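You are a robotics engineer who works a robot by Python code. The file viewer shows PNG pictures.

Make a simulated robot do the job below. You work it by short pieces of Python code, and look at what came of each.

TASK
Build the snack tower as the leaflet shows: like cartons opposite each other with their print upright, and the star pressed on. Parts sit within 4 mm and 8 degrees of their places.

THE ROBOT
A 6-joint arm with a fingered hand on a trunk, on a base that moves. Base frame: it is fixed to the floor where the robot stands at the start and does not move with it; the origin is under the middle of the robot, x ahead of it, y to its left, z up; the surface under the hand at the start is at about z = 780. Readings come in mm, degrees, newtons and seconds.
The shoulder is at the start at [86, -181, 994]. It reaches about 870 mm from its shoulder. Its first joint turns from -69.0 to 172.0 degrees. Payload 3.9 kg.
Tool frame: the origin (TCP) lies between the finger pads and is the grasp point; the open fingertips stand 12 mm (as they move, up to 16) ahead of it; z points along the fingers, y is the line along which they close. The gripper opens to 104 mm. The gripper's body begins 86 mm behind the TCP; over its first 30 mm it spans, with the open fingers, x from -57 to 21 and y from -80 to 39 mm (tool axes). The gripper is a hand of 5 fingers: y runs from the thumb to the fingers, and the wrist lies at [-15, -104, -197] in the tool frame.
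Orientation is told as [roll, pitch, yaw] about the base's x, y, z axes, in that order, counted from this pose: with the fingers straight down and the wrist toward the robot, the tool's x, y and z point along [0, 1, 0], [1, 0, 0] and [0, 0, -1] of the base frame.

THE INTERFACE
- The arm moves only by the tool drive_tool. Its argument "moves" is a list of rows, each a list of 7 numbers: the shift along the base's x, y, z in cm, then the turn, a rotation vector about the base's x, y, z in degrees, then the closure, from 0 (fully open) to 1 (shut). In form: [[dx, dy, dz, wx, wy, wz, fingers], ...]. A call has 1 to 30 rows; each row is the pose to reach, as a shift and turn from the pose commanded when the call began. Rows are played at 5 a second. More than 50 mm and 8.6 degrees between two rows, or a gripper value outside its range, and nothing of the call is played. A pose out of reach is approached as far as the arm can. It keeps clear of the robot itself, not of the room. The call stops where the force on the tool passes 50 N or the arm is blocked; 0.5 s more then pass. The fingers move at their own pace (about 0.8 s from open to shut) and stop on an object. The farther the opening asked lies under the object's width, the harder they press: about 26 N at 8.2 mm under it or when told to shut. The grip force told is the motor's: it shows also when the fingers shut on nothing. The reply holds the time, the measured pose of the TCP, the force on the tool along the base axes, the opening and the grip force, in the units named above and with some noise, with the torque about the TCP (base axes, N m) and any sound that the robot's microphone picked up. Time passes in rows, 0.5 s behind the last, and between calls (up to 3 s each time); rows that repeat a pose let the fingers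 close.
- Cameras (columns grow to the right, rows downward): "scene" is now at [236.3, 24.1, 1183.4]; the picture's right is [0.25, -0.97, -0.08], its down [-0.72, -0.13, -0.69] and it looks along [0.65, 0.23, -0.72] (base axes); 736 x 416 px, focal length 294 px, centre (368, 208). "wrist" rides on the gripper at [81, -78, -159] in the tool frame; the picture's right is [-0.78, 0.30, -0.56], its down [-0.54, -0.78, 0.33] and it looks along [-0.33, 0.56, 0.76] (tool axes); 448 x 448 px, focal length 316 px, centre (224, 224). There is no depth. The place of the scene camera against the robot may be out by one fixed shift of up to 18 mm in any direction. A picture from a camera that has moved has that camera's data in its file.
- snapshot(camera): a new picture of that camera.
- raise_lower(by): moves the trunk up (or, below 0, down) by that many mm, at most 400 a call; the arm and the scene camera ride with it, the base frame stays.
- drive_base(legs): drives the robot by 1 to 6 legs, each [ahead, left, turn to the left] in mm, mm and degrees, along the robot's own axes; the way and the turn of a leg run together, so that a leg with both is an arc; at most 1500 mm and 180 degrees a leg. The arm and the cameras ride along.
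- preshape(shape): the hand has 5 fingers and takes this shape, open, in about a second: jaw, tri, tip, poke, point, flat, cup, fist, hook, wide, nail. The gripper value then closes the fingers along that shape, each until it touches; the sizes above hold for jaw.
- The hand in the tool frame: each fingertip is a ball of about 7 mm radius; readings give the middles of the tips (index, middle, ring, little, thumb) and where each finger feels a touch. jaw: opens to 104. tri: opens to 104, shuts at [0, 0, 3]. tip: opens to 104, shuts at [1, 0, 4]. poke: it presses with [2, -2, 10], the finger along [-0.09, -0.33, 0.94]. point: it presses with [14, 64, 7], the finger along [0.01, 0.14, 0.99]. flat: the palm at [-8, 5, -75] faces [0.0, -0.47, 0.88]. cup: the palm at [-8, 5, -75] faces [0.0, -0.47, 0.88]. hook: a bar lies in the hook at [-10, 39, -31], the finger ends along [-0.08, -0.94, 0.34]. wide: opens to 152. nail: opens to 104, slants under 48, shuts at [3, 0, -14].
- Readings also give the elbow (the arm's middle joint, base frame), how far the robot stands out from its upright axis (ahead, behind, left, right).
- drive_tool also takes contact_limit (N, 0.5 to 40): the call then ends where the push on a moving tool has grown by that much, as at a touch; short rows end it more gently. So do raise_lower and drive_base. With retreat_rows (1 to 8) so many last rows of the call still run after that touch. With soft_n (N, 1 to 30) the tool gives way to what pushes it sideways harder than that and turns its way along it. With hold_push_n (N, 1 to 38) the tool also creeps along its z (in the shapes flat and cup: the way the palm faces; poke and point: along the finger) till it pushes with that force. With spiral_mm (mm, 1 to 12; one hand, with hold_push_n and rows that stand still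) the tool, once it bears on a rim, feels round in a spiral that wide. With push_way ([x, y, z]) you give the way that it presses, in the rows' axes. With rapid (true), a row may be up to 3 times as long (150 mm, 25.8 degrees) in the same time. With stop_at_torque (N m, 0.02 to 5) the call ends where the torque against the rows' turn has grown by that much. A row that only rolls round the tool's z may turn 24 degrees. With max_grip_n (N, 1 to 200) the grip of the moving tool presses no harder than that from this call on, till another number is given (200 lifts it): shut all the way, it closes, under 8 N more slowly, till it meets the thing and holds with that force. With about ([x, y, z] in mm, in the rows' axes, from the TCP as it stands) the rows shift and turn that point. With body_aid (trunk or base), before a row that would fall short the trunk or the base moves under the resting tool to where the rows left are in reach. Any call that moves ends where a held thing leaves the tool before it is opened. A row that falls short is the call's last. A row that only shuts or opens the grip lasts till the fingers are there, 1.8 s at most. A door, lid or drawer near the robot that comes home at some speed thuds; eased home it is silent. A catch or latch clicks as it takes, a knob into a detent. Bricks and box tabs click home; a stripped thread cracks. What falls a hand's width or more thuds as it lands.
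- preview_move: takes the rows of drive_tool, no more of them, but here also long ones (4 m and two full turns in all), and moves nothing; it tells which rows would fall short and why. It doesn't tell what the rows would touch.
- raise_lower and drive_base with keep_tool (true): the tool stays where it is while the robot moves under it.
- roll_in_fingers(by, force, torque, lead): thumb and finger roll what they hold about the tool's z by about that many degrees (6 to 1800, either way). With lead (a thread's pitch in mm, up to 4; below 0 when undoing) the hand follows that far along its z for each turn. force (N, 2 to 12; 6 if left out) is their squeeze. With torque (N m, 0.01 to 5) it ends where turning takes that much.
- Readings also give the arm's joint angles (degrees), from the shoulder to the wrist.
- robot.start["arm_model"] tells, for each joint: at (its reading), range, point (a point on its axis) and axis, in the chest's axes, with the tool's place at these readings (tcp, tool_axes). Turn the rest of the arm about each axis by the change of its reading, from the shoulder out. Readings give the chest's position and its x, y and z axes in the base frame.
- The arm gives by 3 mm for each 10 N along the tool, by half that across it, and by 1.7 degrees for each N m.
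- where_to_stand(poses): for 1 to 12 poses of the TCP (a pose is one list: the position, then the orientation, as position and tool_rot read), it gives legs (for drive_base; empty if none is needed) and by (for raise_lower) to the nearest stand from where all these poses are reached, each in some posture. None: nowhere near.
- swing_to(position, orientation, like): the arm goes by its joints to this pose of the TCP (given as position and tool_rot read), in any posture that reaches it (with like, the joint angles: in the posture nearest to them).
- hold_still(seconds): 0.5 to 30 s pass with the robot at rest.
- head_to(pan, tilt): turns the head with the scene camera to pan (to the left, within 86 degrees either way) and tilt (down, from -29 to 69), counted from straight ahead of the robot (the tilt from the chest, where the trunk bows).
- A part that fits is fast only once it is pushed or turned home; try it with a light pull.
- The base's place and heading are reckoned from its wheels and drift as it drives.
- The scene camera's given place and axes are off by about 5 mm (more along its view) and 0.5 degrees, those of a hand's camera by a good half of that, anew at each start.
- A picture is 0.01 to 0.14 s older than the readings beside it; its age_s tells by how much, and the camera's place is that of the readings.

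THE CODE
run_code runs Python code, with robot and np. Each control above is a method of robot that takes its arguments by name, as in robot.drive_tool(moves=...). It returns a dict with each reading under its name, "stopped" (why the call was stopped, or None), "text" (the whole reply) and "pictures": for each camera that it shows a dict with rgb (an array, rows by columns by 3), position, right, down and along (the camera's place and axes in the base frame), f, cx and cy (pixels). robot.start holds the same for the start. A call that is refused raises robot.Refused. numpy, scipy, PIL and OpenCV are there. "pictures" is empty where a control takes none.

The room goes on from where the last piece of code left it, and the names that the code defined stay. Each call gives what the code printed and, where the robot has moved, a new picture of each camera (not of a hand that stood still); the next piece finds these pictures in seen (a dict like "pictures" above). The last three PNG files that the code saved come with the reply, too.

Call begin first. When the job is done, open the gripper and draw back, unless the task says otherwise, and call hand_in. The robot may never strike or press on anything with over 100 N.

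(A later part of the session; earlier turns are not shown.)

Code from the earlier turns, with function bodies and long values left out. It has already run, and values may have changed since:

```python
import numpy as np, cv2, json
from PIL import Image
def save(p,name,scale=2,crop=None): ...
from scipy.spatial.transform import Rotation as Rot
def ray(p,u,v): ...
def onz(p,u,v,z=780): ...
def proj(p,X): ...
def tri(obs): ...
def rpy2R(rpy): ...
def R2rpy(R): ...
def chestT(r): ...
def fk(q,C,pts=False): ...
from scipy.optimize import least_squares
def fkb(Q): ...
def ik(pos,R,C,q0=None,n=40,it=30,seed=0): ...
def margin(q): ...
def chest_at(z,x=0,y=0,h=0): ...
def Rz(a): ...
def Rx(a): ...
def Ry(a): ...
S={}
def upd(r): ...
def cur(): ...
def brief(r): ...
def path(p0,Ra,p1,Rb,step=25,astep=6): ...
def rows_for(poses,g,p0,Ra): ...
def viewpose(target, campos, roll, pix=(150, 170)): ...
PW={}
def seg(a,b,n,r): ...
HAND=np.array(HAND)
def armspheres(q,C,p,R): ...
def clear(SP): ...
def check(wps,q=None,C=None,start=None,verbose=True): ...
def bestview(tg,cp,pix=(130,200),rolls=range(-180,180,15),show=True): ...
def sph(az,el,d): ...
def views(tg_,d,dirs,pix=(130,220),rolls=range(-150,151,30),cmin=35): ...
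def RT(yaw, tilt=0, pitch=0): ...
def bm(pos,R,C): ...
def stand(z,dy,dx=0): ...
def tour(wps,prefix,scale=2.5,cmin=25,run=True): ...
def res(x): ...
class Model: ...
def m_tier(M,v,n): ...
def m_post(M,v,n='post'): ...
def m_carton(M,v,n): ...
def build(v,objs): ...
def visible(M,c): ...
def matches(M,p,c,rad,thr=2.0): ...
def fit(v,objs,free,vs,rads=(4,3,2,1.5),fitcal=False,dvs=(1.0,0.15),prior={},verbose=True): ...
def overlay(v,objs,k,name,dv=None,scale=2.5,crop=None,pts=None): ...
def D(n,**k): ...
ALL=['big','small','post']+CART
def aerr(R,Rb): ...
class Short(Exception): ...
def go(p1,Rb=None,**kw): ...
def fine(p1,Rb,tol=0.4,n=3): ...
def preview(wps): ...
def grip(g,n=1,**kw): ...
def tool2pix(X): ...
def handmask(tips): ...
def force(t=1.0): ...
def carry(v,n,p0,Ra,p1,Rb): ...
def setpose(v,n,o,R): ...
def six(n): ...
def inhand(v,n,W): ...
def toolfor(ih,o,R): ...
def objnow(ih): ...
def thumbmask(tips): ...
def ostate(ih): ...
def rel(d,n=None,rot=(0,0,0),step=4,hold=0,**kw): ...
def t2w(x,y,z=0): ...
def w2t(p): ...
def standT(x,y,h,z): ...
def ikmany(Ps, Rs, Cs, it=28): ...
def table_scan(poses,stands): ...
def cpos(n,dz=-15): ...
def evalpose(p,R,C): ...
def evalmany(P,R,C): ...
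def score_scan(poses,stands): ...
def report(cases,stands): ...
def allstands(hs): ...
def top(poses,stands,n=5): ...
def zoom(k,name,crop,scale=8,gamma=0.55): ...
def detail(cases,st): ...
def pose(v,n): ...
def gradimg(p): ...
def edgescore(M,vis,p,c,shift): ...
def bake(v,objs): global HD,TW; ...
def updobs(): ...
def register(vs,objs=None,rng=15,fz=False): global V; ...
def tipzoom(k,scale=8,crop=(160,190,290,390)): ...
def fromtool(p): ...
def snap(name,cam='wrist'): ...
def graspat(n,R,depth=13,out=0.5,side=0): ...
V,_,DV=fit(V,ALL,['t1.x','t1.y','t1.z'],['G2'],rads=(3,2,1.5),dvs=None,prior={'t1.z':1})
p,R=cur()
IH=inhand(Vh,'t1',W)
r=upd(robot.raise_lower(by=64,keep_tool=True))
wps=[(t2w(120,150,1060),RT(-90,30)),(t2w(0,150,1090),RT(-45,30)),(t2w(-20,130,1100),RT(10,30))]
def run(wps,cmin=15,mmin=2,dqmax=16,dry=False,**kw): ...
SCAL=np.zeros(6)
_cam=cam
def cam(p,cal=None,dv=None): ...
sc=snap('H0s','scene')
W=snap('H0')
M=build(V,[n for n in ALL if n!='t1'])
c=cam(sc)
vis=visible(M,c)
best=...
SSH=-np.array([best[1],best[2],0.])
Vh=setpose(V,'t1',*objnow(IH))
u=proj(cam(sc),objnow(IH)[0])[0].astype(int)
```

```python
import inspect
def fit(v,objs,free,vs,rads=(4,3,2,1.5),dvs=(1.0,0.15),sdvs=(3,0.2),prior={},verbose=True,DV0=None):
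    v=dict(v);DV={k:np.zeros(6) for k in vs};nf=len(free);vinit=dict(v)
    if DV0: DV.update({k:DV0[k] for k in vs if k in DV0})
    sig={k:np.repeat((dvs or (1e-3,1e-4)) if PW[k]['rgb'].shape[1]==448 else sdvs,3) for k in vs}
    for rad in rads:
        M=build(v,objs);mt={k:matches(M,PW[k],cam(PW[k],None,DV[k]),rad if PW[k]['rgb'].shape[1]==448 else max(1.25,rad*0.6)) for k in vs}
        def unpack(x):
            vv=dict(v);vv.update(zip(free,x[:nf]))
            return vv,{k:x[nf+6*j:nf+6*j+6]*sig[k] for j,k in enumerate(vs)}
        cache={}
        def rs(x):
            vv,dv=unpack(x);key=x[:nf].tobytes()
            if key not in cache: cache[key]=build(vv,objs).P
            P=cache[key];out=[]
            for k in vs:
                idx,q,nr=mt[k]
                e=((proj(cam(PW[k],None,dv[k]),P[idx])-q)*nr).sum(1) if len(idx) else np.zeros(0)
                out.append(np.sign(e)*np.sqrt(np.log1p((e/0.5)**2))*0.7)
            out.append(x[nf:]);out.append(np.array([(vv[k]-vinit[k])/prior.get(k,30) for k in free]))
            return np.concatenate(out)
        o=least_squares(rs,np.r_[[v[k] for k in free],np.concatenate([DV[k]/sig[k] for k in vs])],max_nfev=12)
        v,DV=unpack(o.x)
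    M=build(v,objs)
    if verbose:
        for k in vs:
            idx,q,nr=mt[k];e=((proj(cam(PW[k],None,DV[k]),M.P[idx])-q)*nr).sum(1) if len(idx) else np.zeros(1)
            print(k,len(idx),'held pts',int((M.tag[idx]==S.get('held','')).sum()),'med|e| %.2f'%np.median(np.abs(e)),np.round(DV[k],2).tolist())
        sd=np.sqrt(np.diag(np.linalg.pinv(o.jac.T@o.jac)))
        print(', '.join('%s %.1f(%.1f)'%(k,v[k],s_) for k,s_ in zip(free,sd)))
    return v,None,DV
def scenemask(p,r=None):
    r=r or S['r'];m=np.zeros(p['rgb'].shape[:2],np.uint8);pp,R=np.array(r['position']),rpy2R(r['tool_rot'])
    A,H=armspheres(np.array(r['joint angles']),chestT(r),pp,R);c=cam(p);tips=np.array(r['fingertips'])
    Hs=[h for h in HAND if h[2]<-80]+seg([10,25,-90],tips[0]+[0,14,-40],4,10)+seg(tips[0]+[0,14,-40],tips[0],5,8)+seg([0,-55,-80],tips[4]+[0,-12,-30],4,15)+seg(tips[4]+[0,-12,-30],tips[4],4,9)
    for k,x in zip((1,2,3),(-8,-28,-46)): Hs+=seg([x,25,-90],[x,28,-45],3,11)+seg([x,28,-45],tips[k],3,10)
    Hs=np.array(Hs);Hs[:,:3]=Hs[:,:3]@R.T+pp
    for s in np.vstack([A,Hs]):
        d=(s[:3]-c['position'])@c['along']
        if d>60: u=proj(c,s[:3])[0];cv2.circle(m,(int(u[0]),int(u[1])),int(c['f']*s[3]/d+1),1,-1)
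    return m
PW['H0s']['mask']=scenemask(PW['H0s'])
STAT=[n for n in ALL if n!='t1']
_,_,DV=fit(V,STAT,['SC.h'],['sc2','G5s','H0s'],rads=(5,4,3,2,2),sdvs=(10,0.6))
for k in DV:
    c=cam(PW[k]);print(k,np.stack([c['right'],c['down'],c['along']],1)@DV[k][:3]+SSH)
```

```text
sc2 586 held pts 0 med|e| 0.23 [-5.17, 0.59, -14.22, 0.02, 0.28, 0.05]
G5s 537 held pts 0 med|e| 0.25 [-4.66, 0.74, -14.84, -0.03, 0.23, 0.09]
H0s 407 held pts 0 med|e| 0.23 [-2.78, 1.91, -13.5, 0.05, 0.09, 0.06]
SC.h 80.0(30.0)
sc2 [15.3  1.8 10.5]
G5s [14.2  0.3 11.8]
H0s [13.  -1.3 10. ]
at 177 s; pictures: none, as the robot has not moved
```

```python
SSH0=Rz(-8.3)@np.array([14.2,0.3,10.8]);SCAL=np.array([0,0,0,0,0.2,0.07])
def cam(p,cal=None,dv=None):
    if p['rgb'].shape[1]!=448:
        q=_cam(p,None,SCAL);q['position']=q['position']+Rz(p.get('hd',8.3))@SSH0
        return _cam(q,None,dv)
    return _cam(p,cal,dv)
def snap2(name):
    W=snap(name);W['mask']=thumbmask(W['tips'])
    sc=dict(robot.snapshot(camera='scene')['pictures']['scene']);sc['hd']=S['r']['robot x, y, heading'][2];sc['mask']=scenemask(sc);PW[name+'s']=sc
    return W,sc
def m_carton(M,v,n):
    M.t=n;o,R=pose(v,n);k='BC' if n[0] in 'tp' else 'SC';t,w,h=v[k+'.t']/2,v[k+'.w']/2,v[k+'.h']
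    held=n==S.get('held')
    M.box(o,R,[-t,-w,-h],[t,w,0],n=12 if held else 5,bot=held)
def show2(v,name,DV,ctr,scale=7,wcrop=(90,160,330,448),half=60):
    u=proj(cam(PW[name+'s']),ctr)[0].astype(int);u=np.maximum(u,half)
    a=overlay(v,ALL,name+'s',None,DV.get(name+'s'),scale=scale,crop=(u[0]-half,u[1]-half,u[0]+half,u[1]+half))
    b=overlay(v,ALL,name,None,DV.get(name),scale=3,crop=wcrop)
    H=max(a.shape[0],b.shape[0]);pad=lambda x:np.pad(x,((0,H-x.shape[0]),(0,0),(0,0)))
    Image.fromarray(np.hstack([pad(b),pad(a)])).save('o.png')
PW['H0']['mask']=thumbmask(PW['H0']['tips'])
Vh=setpose(V,'t1',PW['H0']['tp']+PW['H0']['tR']@IH[0],PW['H0']['tR']@IH[1])
Vh,_,DV=fit(Vh,ALL,six('t1')+['BC.h'],['H0','H0s'],rads=(3,2,1.5),prior={'t1.ry':2,'t1.rx':1,'t1.z':1.5},sdvs=(2,0.1))
show2(Vh,'H0',DV,pose(Vh,'t1')[0]-[0,0,60])
```

```text
H0 356 held pts 79 med|e| 0.17 [0.43, -0.95, 1.09, -0.03, 0.05, -0.06]
H0s 464 held pts 59 med|e| 0.24 [0.5, 0.52, 0.12, 0.03, -0.01, -0.0]
t1.x 487.4(0.4), t1.y 268.3(0.4), t1.z 1099.5(0.6), t1.a 58.3(0.3), t1.rx -1.2(0.3), t1.ry -0.2(0.2), BC.h 116.3(3.1)
at 177 s; pictures: o.png
```

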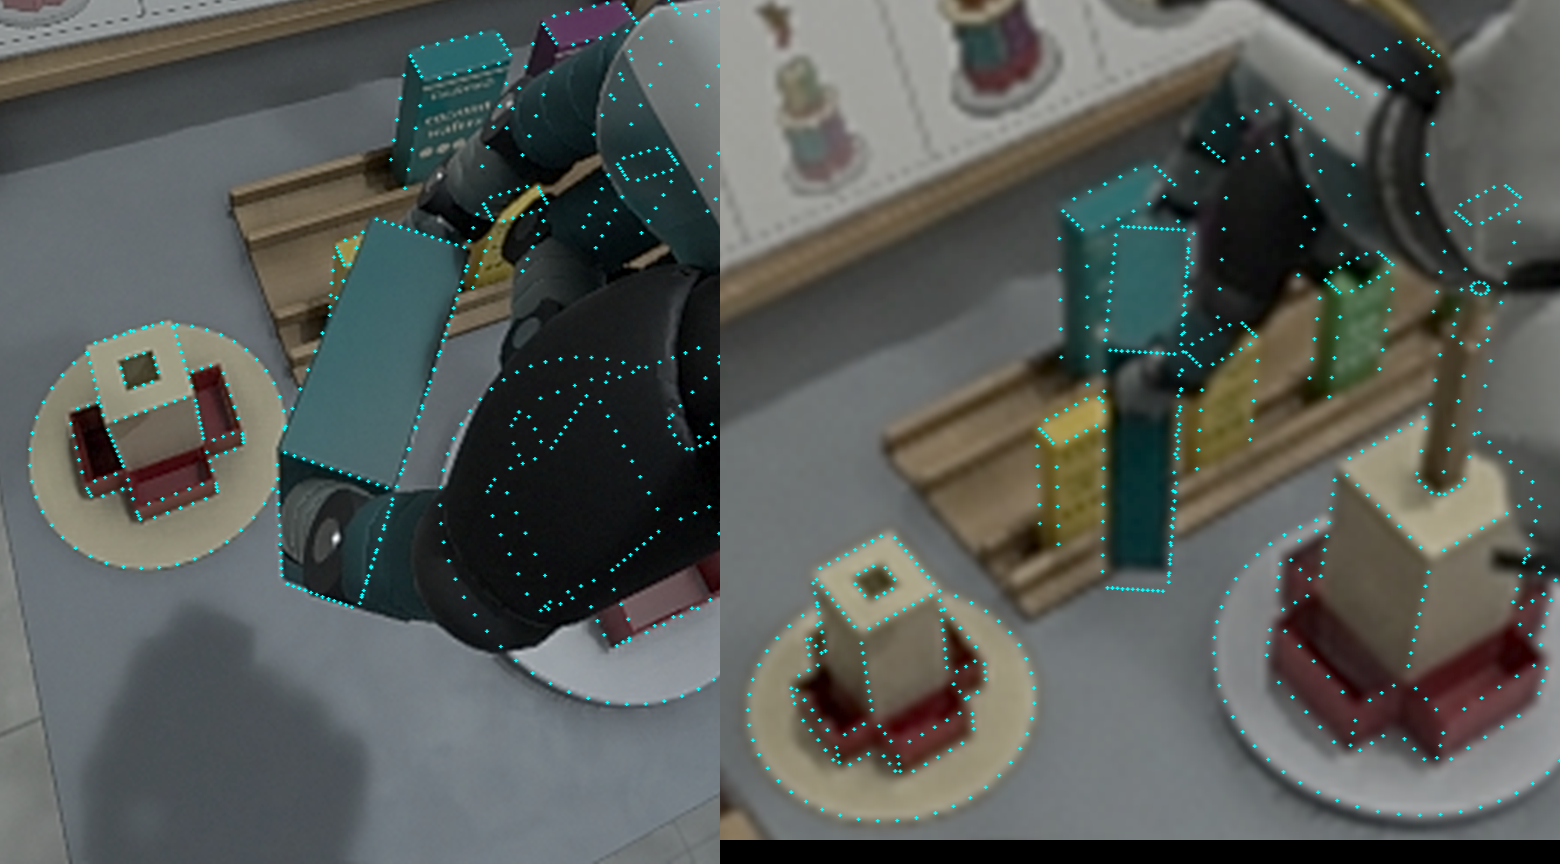

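```python
Vh['BC.h']=109;Vh['t1.rx']=0
Vh,_,DV=fit(Vh,ALL,six('t1')+['BC.h'],['H0','H0s'],rads=(3,2,1.5),prior={'t1.ry':2,'t1.rx':0.5,'t1.z':1.5},sdvs=(2,0.1),DV0=DV)
V['BC.h']=Vh['BC.h'];IH=inhand(Vh,'t1',PW['H0'])
wps=[(t2w(30,150,1090),RT(-42,30)),(t2w(90,120,1090),RT(-30,30)),(t2w(90,100,1100),RT(25,30))]
run(wps,dqmax=35,step=8)
W,sc=snap2('H1')
Vh=setpose(V,'t1',*objnow(IH))
Vh,_,DV=fit(Vh,ALL,six('t1')+['BC.h'],['H1','H1s'],rads=(3,2,1.5),prior={'t1.ry':2,'t1.rx':1,'t1.z':1.5},sdvs=(2,0.1))
show2(Vh,'H1',DV,pose(Vh,'t1')[0]-[0,0,60])
```

```text
H0 355 held pts 79 med|e| 0.16 [0.27, -0.7, 1.19, -0.0, 0.07, -0.06]
H0s 475 held pts 69 med|e| 0.23 [0.59, 0.34, -0.05, 0.02, -0.02, -0.0]
t1.x 487.0(0.4), t1.y 268.5(0.4), t1.z 1100.2(0.5), t1.a 58.6(0.3), t1.rx -0.1(0.2), t1.ry -0.1(0.2), BC.h 102.9(1.2)
   [ 516.  274. 1090.] [ 30.   0. -34.] q [  2.  40.   0. 129.  23. -81.  75.] marg 13 dq 23 arm post 190 hand post 88
   [ 580.  253. 1090.] [ 30.   0. -22.] q [ 14.  41.   0. 112.  38. -74.  55.] marg 21 dq 8 arm post 154 hand post 98
   [ 582.  233. 1100.] [30.  0. 33.] q [ 43.  41.   0.  72.  77. -97. -14.] marg 18 dq 8 arm post 148 hand post 98
at [ 581.8  233.7 1100.5] [30.   0.  33.7] [ 42.  41.   0.  74.  78. -98. -13.] gap 45.3
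H1 285 held pts 68 med|e| 0.21 [0.94, -0.69, 0.22, -0.03, -0.01, -0.06]
H1s 665 held pts 80 med|e| 0.25 [0.34, 0.65, -0.13, 0.04, -0.01, -0.02]
t1.x 581.3(0.4), t1.y 235.1(0.4), t1.z 1110.7(0.5), t1.a 123.8(0.3), t1.rx 0.1(0.2), t1.ry -0.0(0.3), BC.h 104.9(1.0)
at 185 s; pictures: scene, wrist, o.png
```

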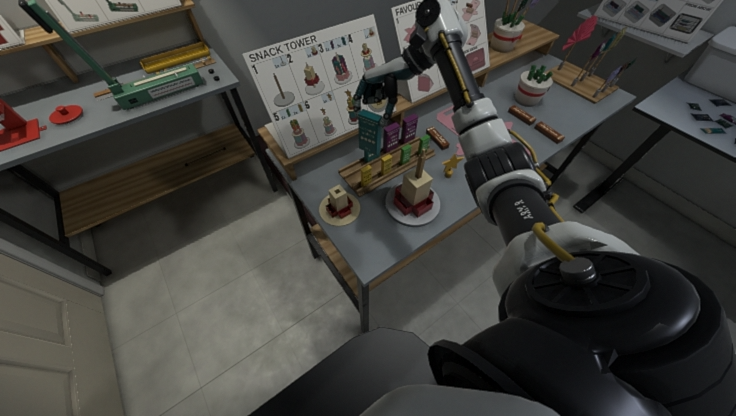

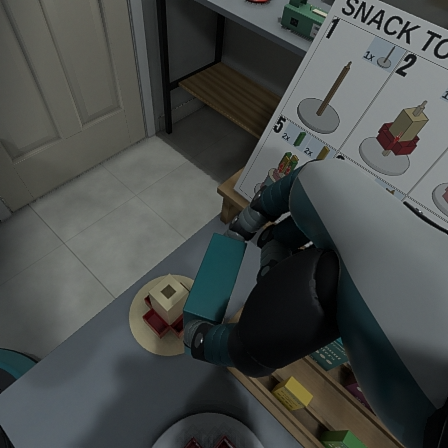

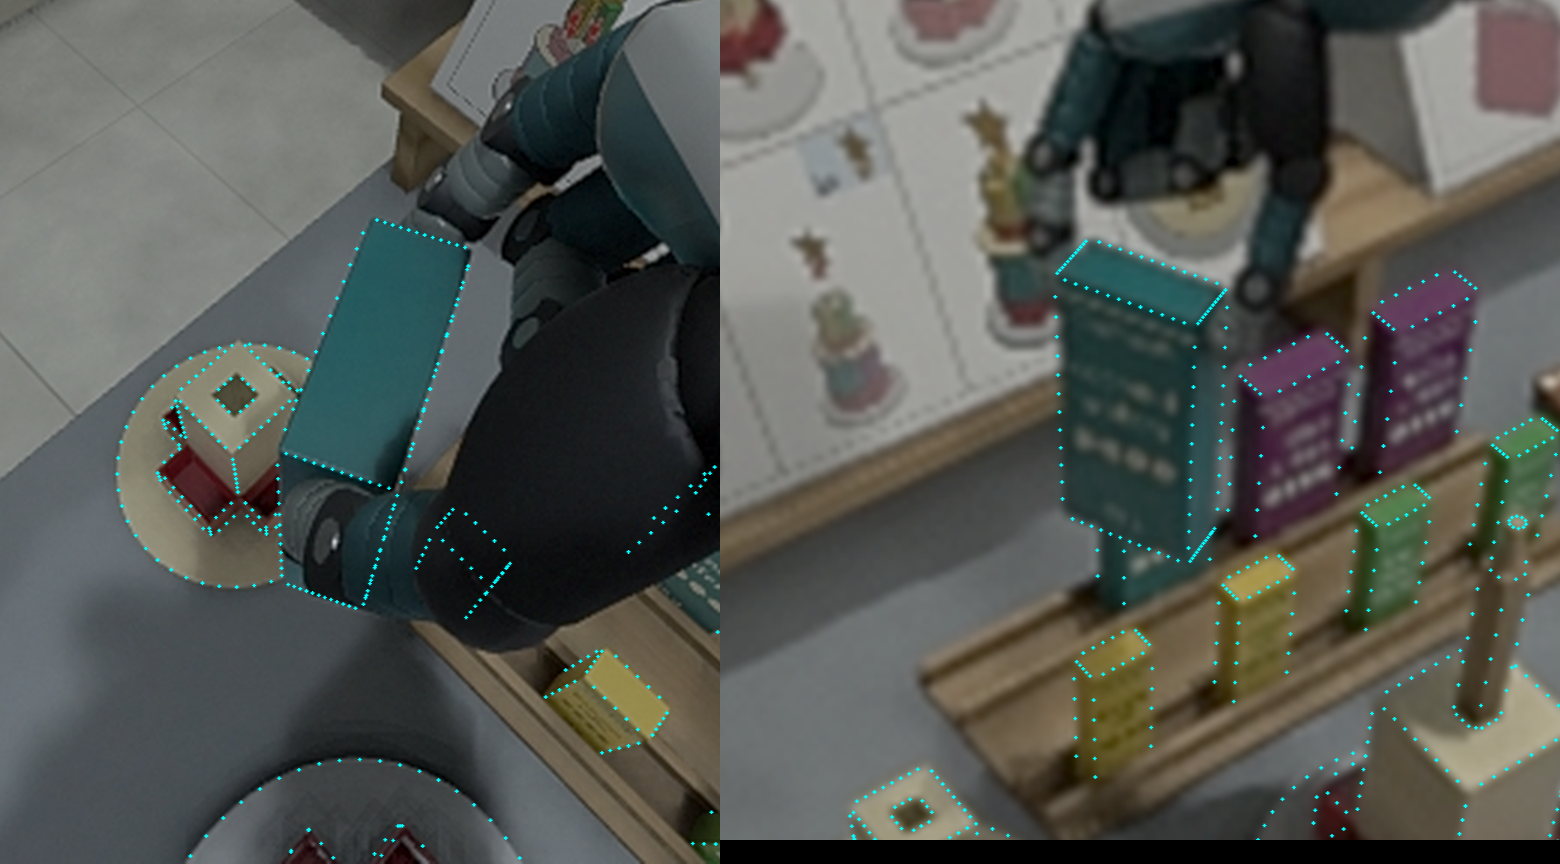

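```python
V['BC.h']=104.5;IH=inhand(Vh,'t1',PW['H1'])
def pocket(tier,k):
    o,R=pose(V,tier);Rk=R@Rz(90*k);d=(29+12) if tier=='big' else (19+8.5)
    return o+Rk@[d,0,V[tier+'.ph']],Rk     # rim centre; k=0 back, 1 left, 2 front, 3 right
def over(tier,k,ih,h,gap,out=0,Rnear=None):
    c,Rk=pocket(tier,k);Rn=objnow(ih)[1] if Rnear is None else Rnear@ih[1]
    Rc=Rk if Rn[:,0]@Rk[:,0]>0 else Rk@Rz(180)
    return toolfor(ih,c+Rk@[out,0,h+gap],Rc)
RB=RT(-90,30)
ph,Rh=over('big',2,IH,104.5,25,out=8,Rnear=RB)
wps=[(t2w(100,110,1080),RT(-30,30)),(t2w(100,110,1060),RB),(t2w(-10,110,1000),RB),(t2w(-65,70,975),RB),(t2w(-65,0,975),RB),(ph,Rh),over('big',2,IH,104.5,-35,Rnear=RB)]
check(wps);print(preview(wps))
```

```text
[ 591.  245. 1080.] [ 30.   0. -22.] q [ 15.  40.   0. 108.  38. -73.  53.] marg 22 dq 7 arm post 140 hand post 100
   [ 591.  245. 1060.] [ 30.   0. -82.] q [ 23.   6.   0.  98. -31. -92.  89.] marg 23 dq 7 arm post 143 hand post 65
   [ 482.  229. 1000.] [ 30.   0. -82.] q [  0.   9.   0. 116. -29. -90.  95.] marg 23 dq 4 arm post 167 hand post 30
   [433. 181. 975.] [ 30.   0. -82.] q [-14.  23.   0. 122. -19. -86. 108.] marg 22 dq 5 arm post 161 hand post 23
   [444. 112. 975.] [ 30.   0. -82.] q [-22.  47.   0. 119.  -3. -79. 126.] marg 23 dq 8 arm post 125 hand post 40
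   [458. 114. 954.] [ 30.  -0. -82.] q [-16.  38.   0. 113.  -8. -77. 119.] marg 28 dq 5 arm post 104 hand big 35
   [466. 115. 894.] [ 30.  -0. -82.] q [-13.  29.   0. 101. -15. -68. 116.] marg 35 dq 4 arm post 85 hand big 9
every row is in reach
fingertips at the last pose, as now bent (base frame): [[474.0, 88.0, 892.0], [430.0, 114.0, 941.0], [413.0, 113.0, 940.0], [400.0, 113.0, 938.0], [465.0, 148.0, 893.0]]
at 185 s; pictures: scene, wrist
```

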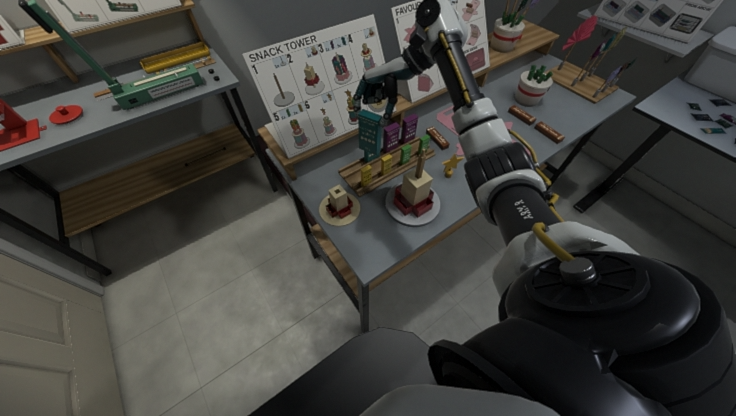

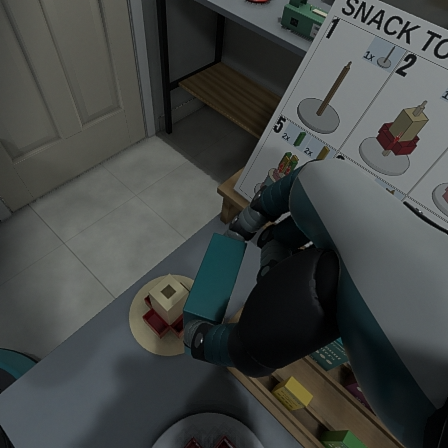

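```python
run(wps[:-1])
def measure(name,tier='big',extra=[],show=True,rads=(3,2,1.5),pri={}):
    # registers the world to the wrist view and fits the held carton; returns carton bottom centre in the pocket's frame
    global V,IH
    n=S['held'];W,sc=snap2(name)
    v=setpose(V,n,W['tp']+W['tR']@IH[0],W['tR']@IH[1]);v.update(D('W',x=0,y=0,z=0,a=0))
    pr={n+'.ry':1.5,n+'.rx':0.6,n+'.z':1.0,n+'.x':1,n+'.y':1,n+'.a':1,'W.x':3,'W.y':3,'W.z':1.5,'W.a':0.3};pr.update(pri)
    v,_,DV=fit(v,ALL,six(n)+['W.x','W.y','W.z','W.a']+extra,[name,name+'s'],rads=rads,dvs=(0.01,0.05),sdvs=(3,0.15),prior=pr)
    V=bake(v,ALL);updobs();IH=inhand(V,n,W);S['W']=W
    o,R=pose(V,n);h=V['BC.h' if n[0] in 'tp' else 'SC.h']
    c,Rk=pocket(tier,S['k']);e=Rk.T@(o-R[:,2]*h-c);Rr=Rk.T@R
    if Rr[0,0]<0: Rr=Rr@Rz(180)
    print('bottom in pocket frame (out,side,up)',np.round(e,1),'yaw,rx,ry',np.round(Rot.from_matrix(Rr).as_euler('ZXY',degrees=True),1))
    if show: show2(V,name,DV,c+[0,0,30],half=50,scale=8)
    return e
S['k']=2
e=measure('I0')
```

```text
[ 591.  245. 1080.] [ 30.   0. -22.] q [ 15.  40.   0. 108.  38. -73.  53.] marg 22 dq 7 arm post 140 hand post 100
   [ 591.  245. 1060.] [ 30.   0. -82.] q [ 23.   6.   0.  98. -31. -92.  89.] marg 23 dq 7 arm post 143 hand post 65
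   [ 482.  229. 1000.] [ 30.   0. -82.] q [  0.   9.   0. 116. -29. -90.  95.] marg 23 dq 4 arm post 167 hand post 30
   [433. 181. 975.] [ 30.   0. -82.] q [-14.  23.   0. 122. -19. -86. 108.] marg 22 dq 5 arm post 161 hand post 23
   [444. 112. 975.] [ 30.   0. -82.] q [-22.  47.   0. 119.  -3. -79. 126.] marg 23 dq 8 arm post 125 hand post 40
   [458. 114. 954.] [ 30.  -0. -82.] q [-16.  38.   0. 113.  -8. -77. 119.] marg 28 dq 5 arm post 104 hand big 35
at [459.3 114.4 951.7] [ 30.   -0.2 -81.9] [-16.  38.   0. 113.  -8. -77. 118.] gap 44.2
I0 370 held pts 75 med|e| 0.21 [0.0, -0.0, -0.0, 0.01, -0.04, 0.02]
I0s 468 held pts 8 med|e| 0.24 [-0.9, 1.1, -0.28, 0.0, 0.01, 0.03]
t1.x 461.7(0.1), t1.y 114.9(0.2), t1.z 960.6(0.5), t1.a 7.9(0.3), t1.rx 0.3(0.1), t1.ry -0.2(0.2), W.x -0.5(0.2), W.y 1.4(0.2), W.z -0.6(0.2), W.a -0.1(0.1)
bottom in pocket frame (out,side,up) [ 5.1  0.9 22.1] yaw,rx,ry [-0.  -0.3  0.2]
at 197 s; pictures: scene, wrist, o.png
```

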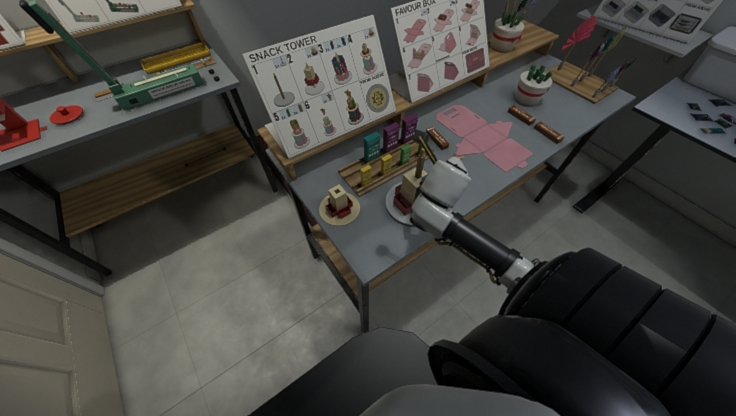

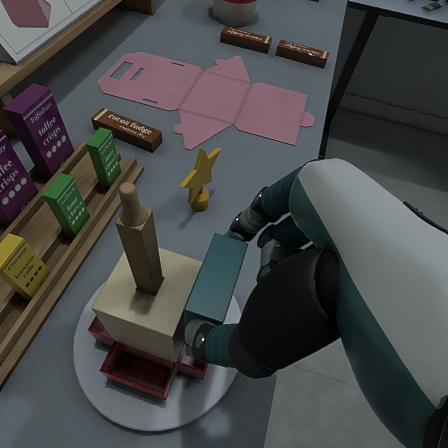

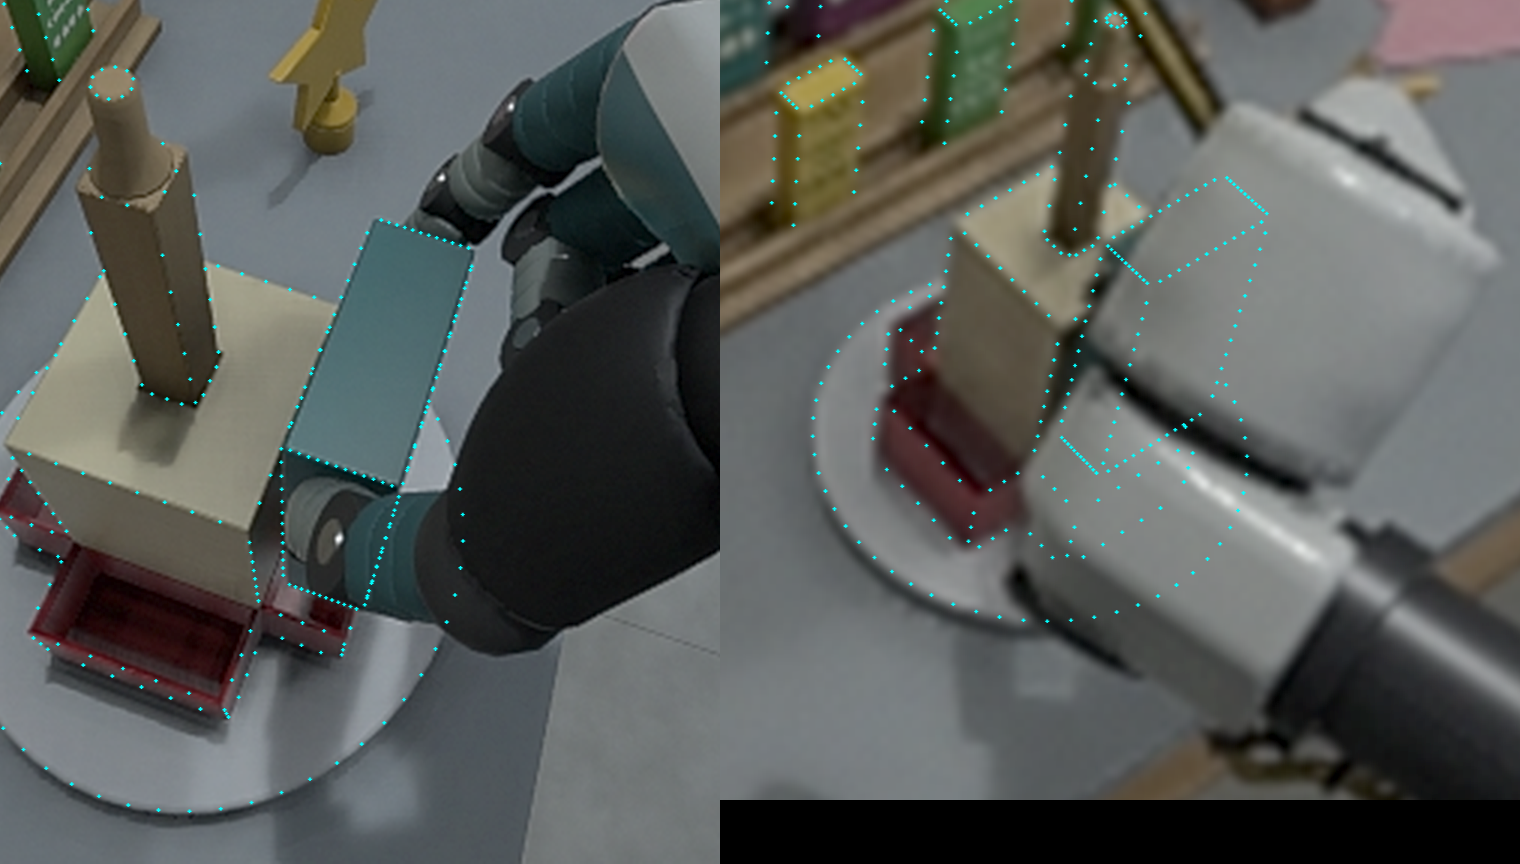

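```python
def servo(tier,gap,out=0,side=0,**kw):
    n=S['held'];h=V['BC.h' if n[0] in 'tp' else 'SC.h'];W=S['W']
    p1,R1=over(tier,S['k'],IH,h,gap,out=out);p1=p1+pocket(tier,S['k'])[1][:,1]*side
    d=p1-W['tp'];kw.setdefault('contact_limit',3)
    r=rel(d,rot=aerr(R1,W['tR']),step=3,**kw);print('moved',np.round(d,1),r['stopped'],'F',force(0.5));return r
servo('big',5,out=-0.2)
e=measure('I1')
```

```text
moved [  5.4   2.2 -17.1] None F [-0.1 -0.5 -0.7]
I1 365 held pts 79 med|e| 0.22 [-0.0, -0.0, -0.0, 0.04, -0.06, 0.03]
I1s 433 held pts 0 med|e| 0.23 [0.32, 1.64, -0.4, -0.01, 0.04, 0.06]
t1.x 465.6(0.1), t1.y 115.5(0.2), t1.z 944.1(0.5), t1.a 8.2(0.3), t1.rx 0.8(0.1), t1.ry 0.0(0.2), W.x -1.5(0.1), W.y -1.3(0.2), W.z -0.3(0.2), W.a -0.0(0.1)
bottom in pocket frame (out,side,up) [-0.2 -1.   5.9] yaw,rx,ry [ 0.3 -0.8 -0. ]
at 200 s; pictures: scene, wrist, o.png
```

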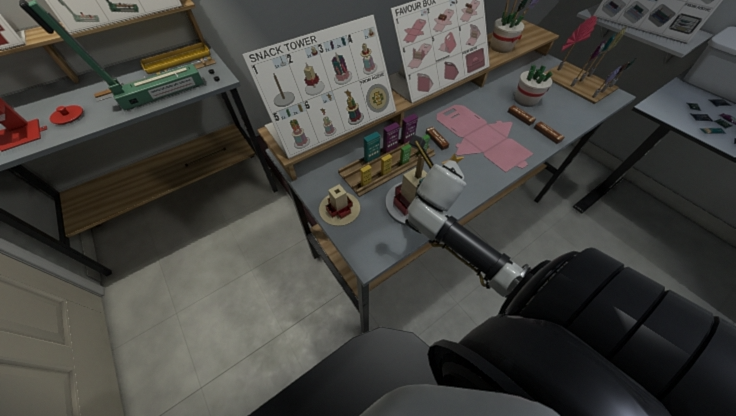

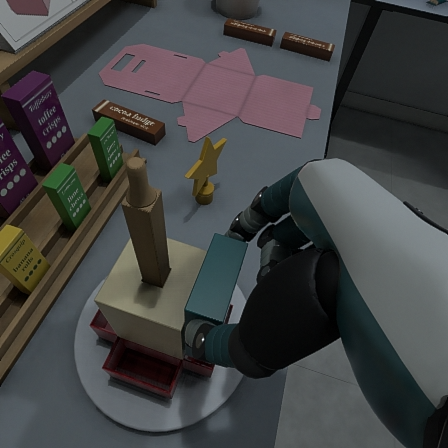

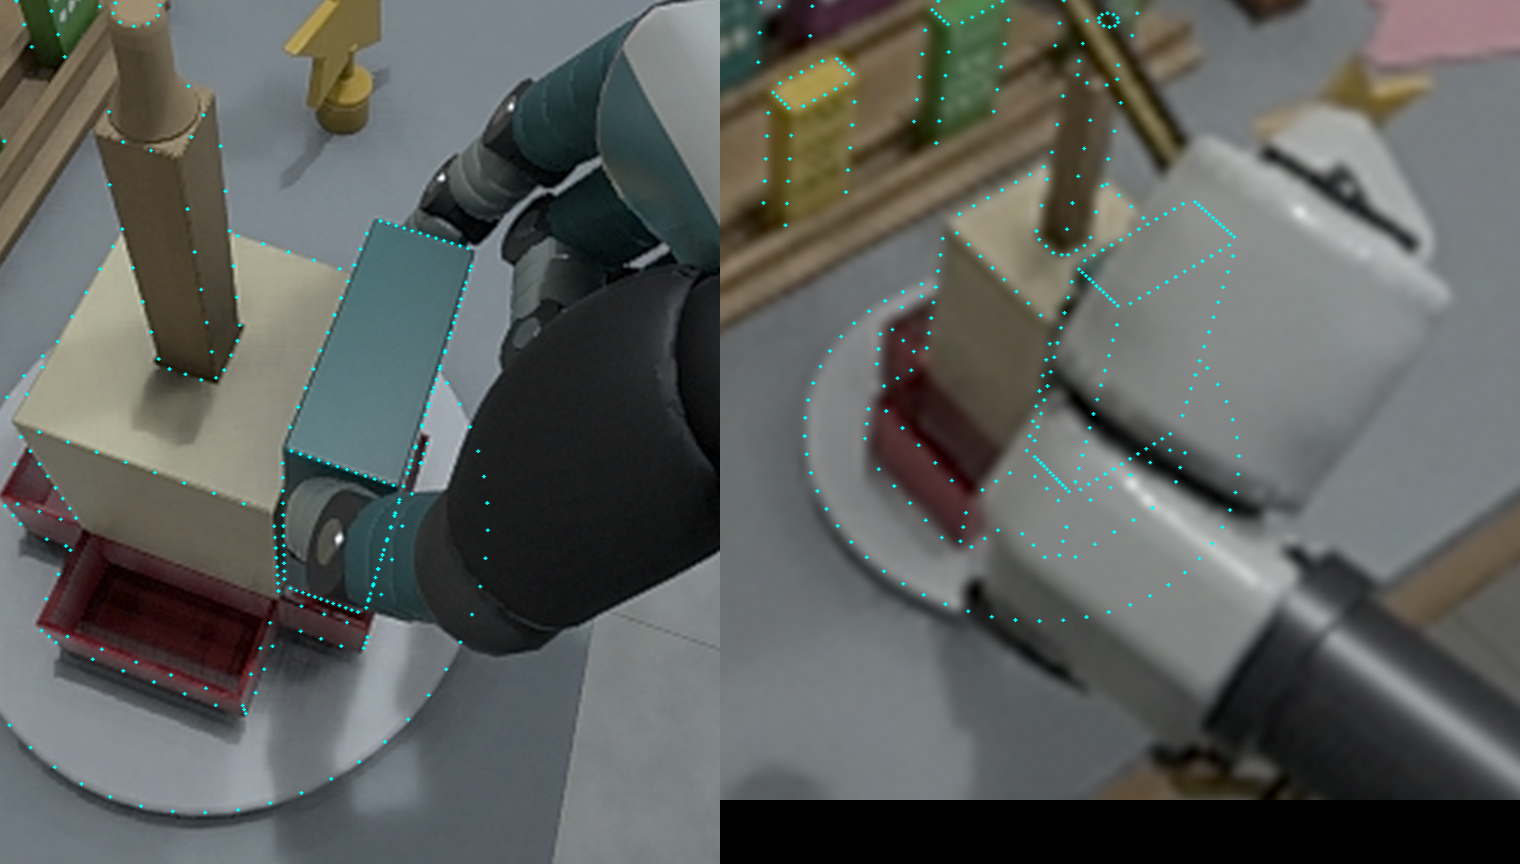

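```python
servo('big',2,out=-0.2,side=-0.3)
r=rel([0,0,-10],step=2,contact_limit=2.5);print(r['stopped'],force(0.5),r['moment'])
e=measure('I2')
```

```text
moved [-0.1  0.7 -3.9] None F [ 0.   0.2 -0.6]
stopped in row 3: the force on the tool changed by as much as was asked; the commanded pose now lies on the row's line, as far along as the tool got [ 0.3 -0.   0. ] [-0.01, 0.02, 0.01]
I2 357 held pts 77 med|e| 0.22 [-0.0, -0.0, 0.0, -0.06, -0.01, -0.0]
I2s 433 held pts 0 med|e| 0.23 [0.25, 1.45, -0.46, -0.01, -0.01, 0.04]
t1.x 464.6(0.1), t1.y 118.0(0.2), t1.z 938.6(0.5), t1.a 7.9(0.3), t1.rx -0.5(0.1), t1.ry 0.2(0.2), W.x 0.5(0.1), W.y 0.7(0.2), W.z 0.4(0.2), W.a 0.0(0.1)
bottom in pocket frame (out,side,up) [ 1.3 -0.6  0. ] yaw,rx,ry [-0.   0.5 -0.2]
at 204 s; pictures: scene, wrist, o.png
```

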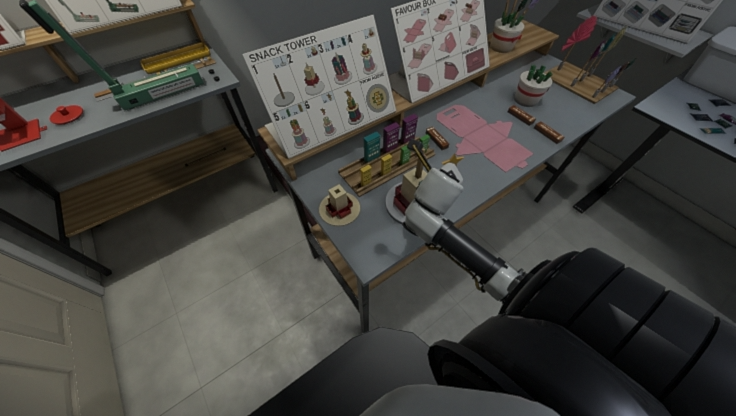

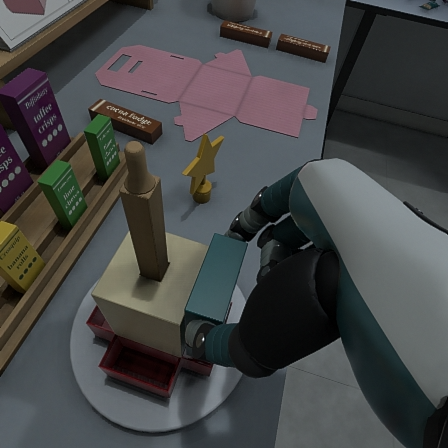

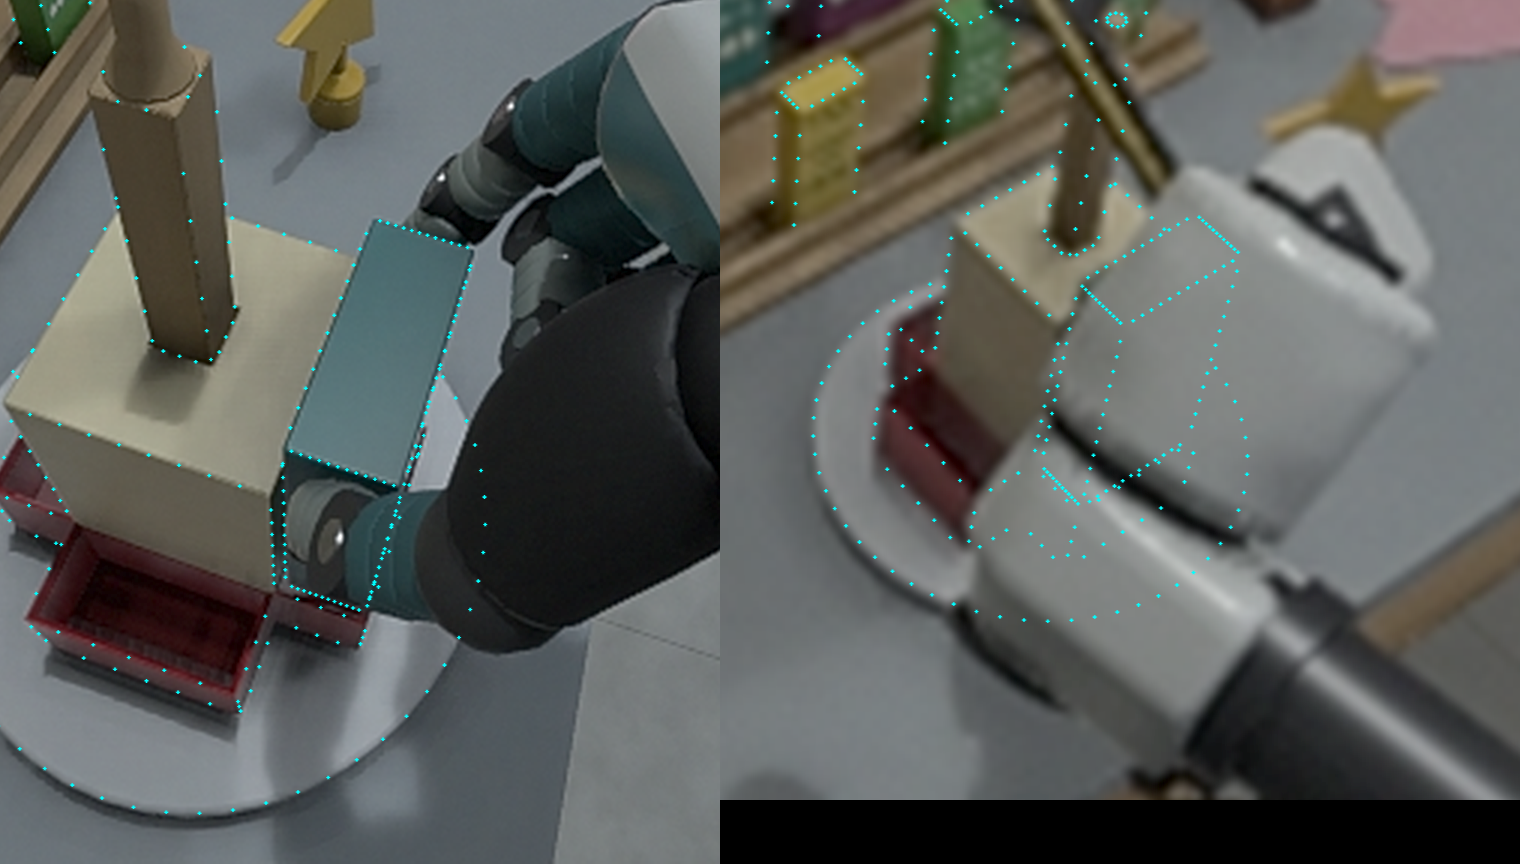

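```python
Rk=pocket('big',2)[1]
rows=[Rk@[0,0,1.5],Rk@[-2.6,0.5,1.5]]+[Rk@[-2.6,0.5,z] for z in(0,-2,-4,-6,-8)]
def relrows(rows,**kw):
    return upd(robot.drive_tool(moves=[list(map(float,np.r_[np.array(d[:3])/10,d[3:] if len(d)>3 else [0,0,0],S['g']])) for d in rows],**kw))
r=relrows(rows,contact_limit=3);print(r['stopped'],force(0.5),r['moment'])
e=measure('I3')
```

```text
None [-1.4 -0.1 -0.3] [0.02, 0.01, -0.01]
I3 332 held pts 61 med|e| 0.25 [-0.0, -0.0, -0.0, 0.01, -0.01, -0.0]
I3s 426 held pts 0 med|e| 0.24 [0.07, 0.82, -0.02, -0.0, -0.02, 0.07]
t1.x 468.4(0.2), t1.y 117.4(0.3), t1.z 930.8(0.6), t1.a 7.6(0.3), t1.rx -0.5(0.5), t1.ry 0.1(0.2), W.x 0.9(0.1), W.y -0.1(0.2), W.z -0.2(0.2), W.a -0.0(0.1)
bottom in pocket frame (out,side,up) [-1.6  0.5 -7.6] yaw,rx,ry [-0.2  0.5 -0.1]
at 207 s; pictures: scene, wrist, o.png
```

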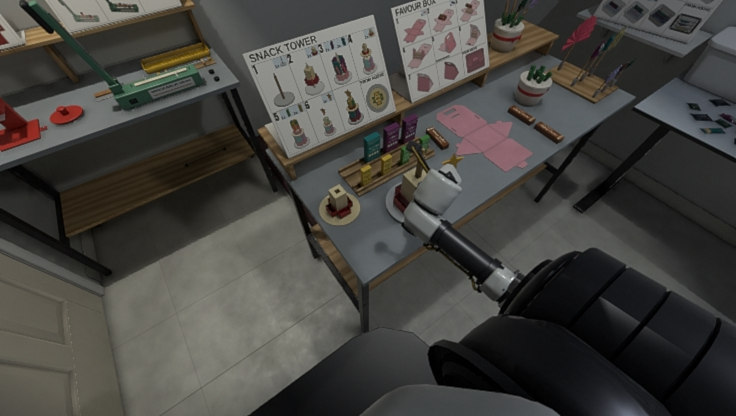

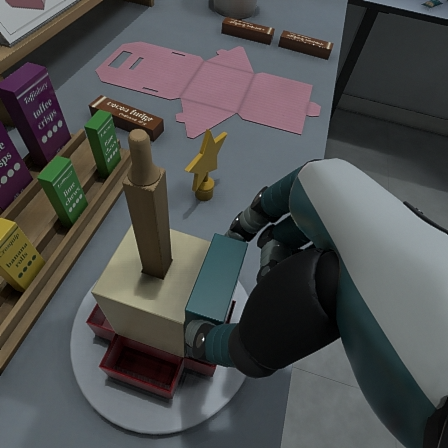

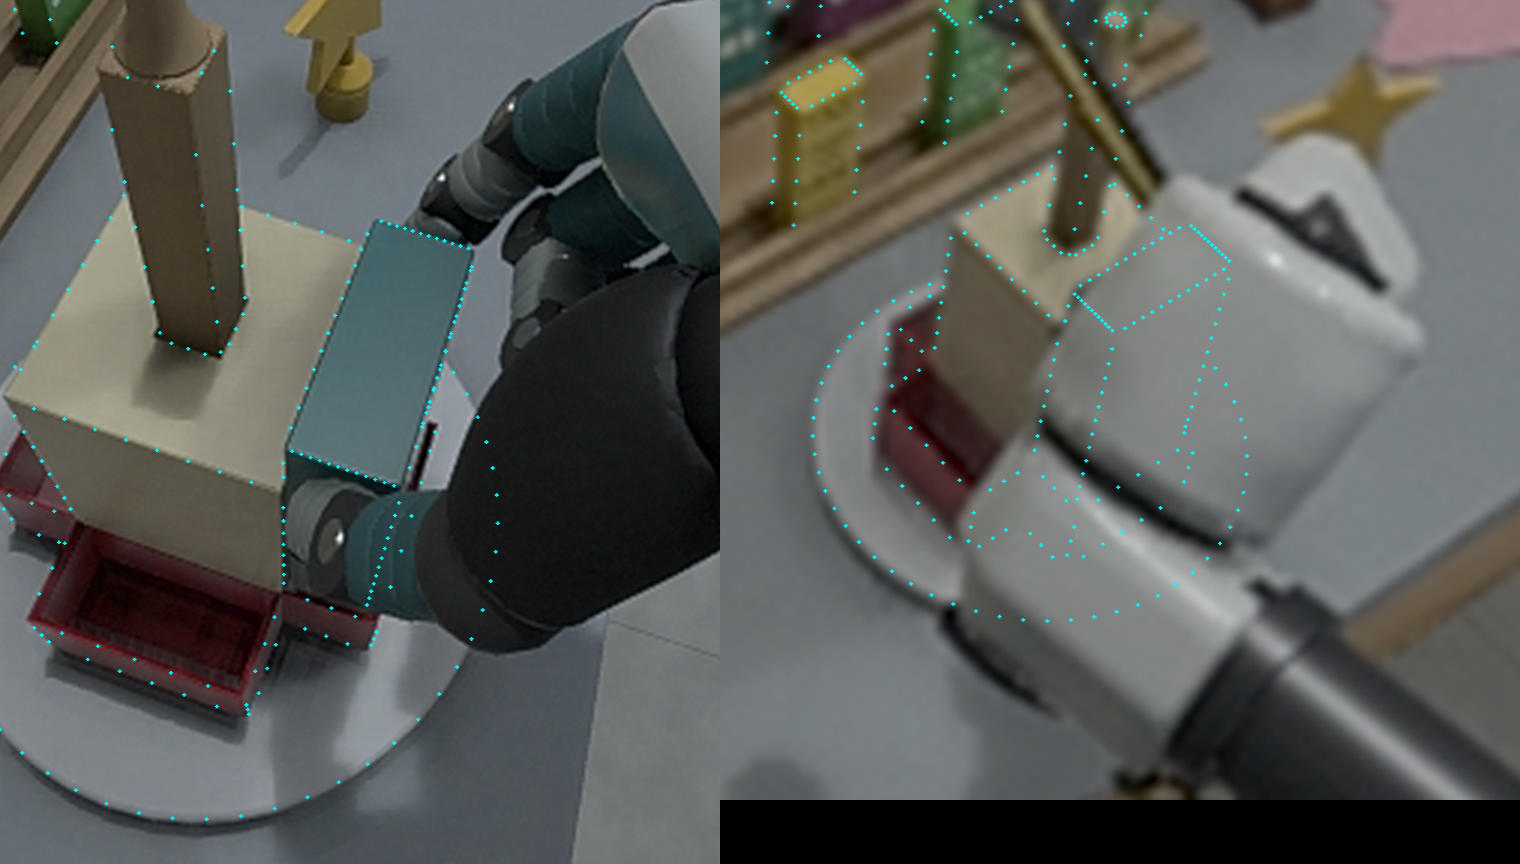

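```python
def depthnow(tier):
    n=S['held'];h=V['BC.h' if n[0] in 'tp' else 'SC.h'];o,R=objnow(IH);c,Rk=pocket(tier,S['k']);return Rk.T@(o-R[:,2]*h-c)
r=relrows([Rk@[1.3,0,-2]]+[Rk@[1.3,0,-z] for z in range(5,34,3)],contact_limit=3);print(r['stopped'],force(0.5),r['moment'],depthnow('big'))
e=measure('I4')
```

```text
stopped in row 11: the force on the tool changed by as much as was asked; the commanded pose now lies on the row's line, as far along as the tool got [-0.2 -0.1  0.3] [0.06, 0.01, -0.01] [  0.1  -0.  -33.2]
I4 294 held pts 44 med|e| 0.28 [-0.0, -0.0, -0.0, 0.03, 0.01, -0.01]
I4s 458 held pts 0 med|e| 0.23 [-0.28, 1.49, 0.06, -0.01, 0.0, 0.04]
t1.x 467.2(0.2), t1.y 117.4(0.3), t1.z 905.3(0.7), t1.a 8.0(0.3), t1.rx -0.6(0.5), t1.ry -0.2(0.7), W.x -0.5(0.1), W.y 0.3(0.1), W.z -0.5(0.1), W.a 0.0(0.1)
bottom in pocket frame (out,side,up) [ -1.5   0.7 -32.6] yaw,rx,ry [0.2 0.6 0.2]
at 211 s; pictures: scene, wrist, o.png
```

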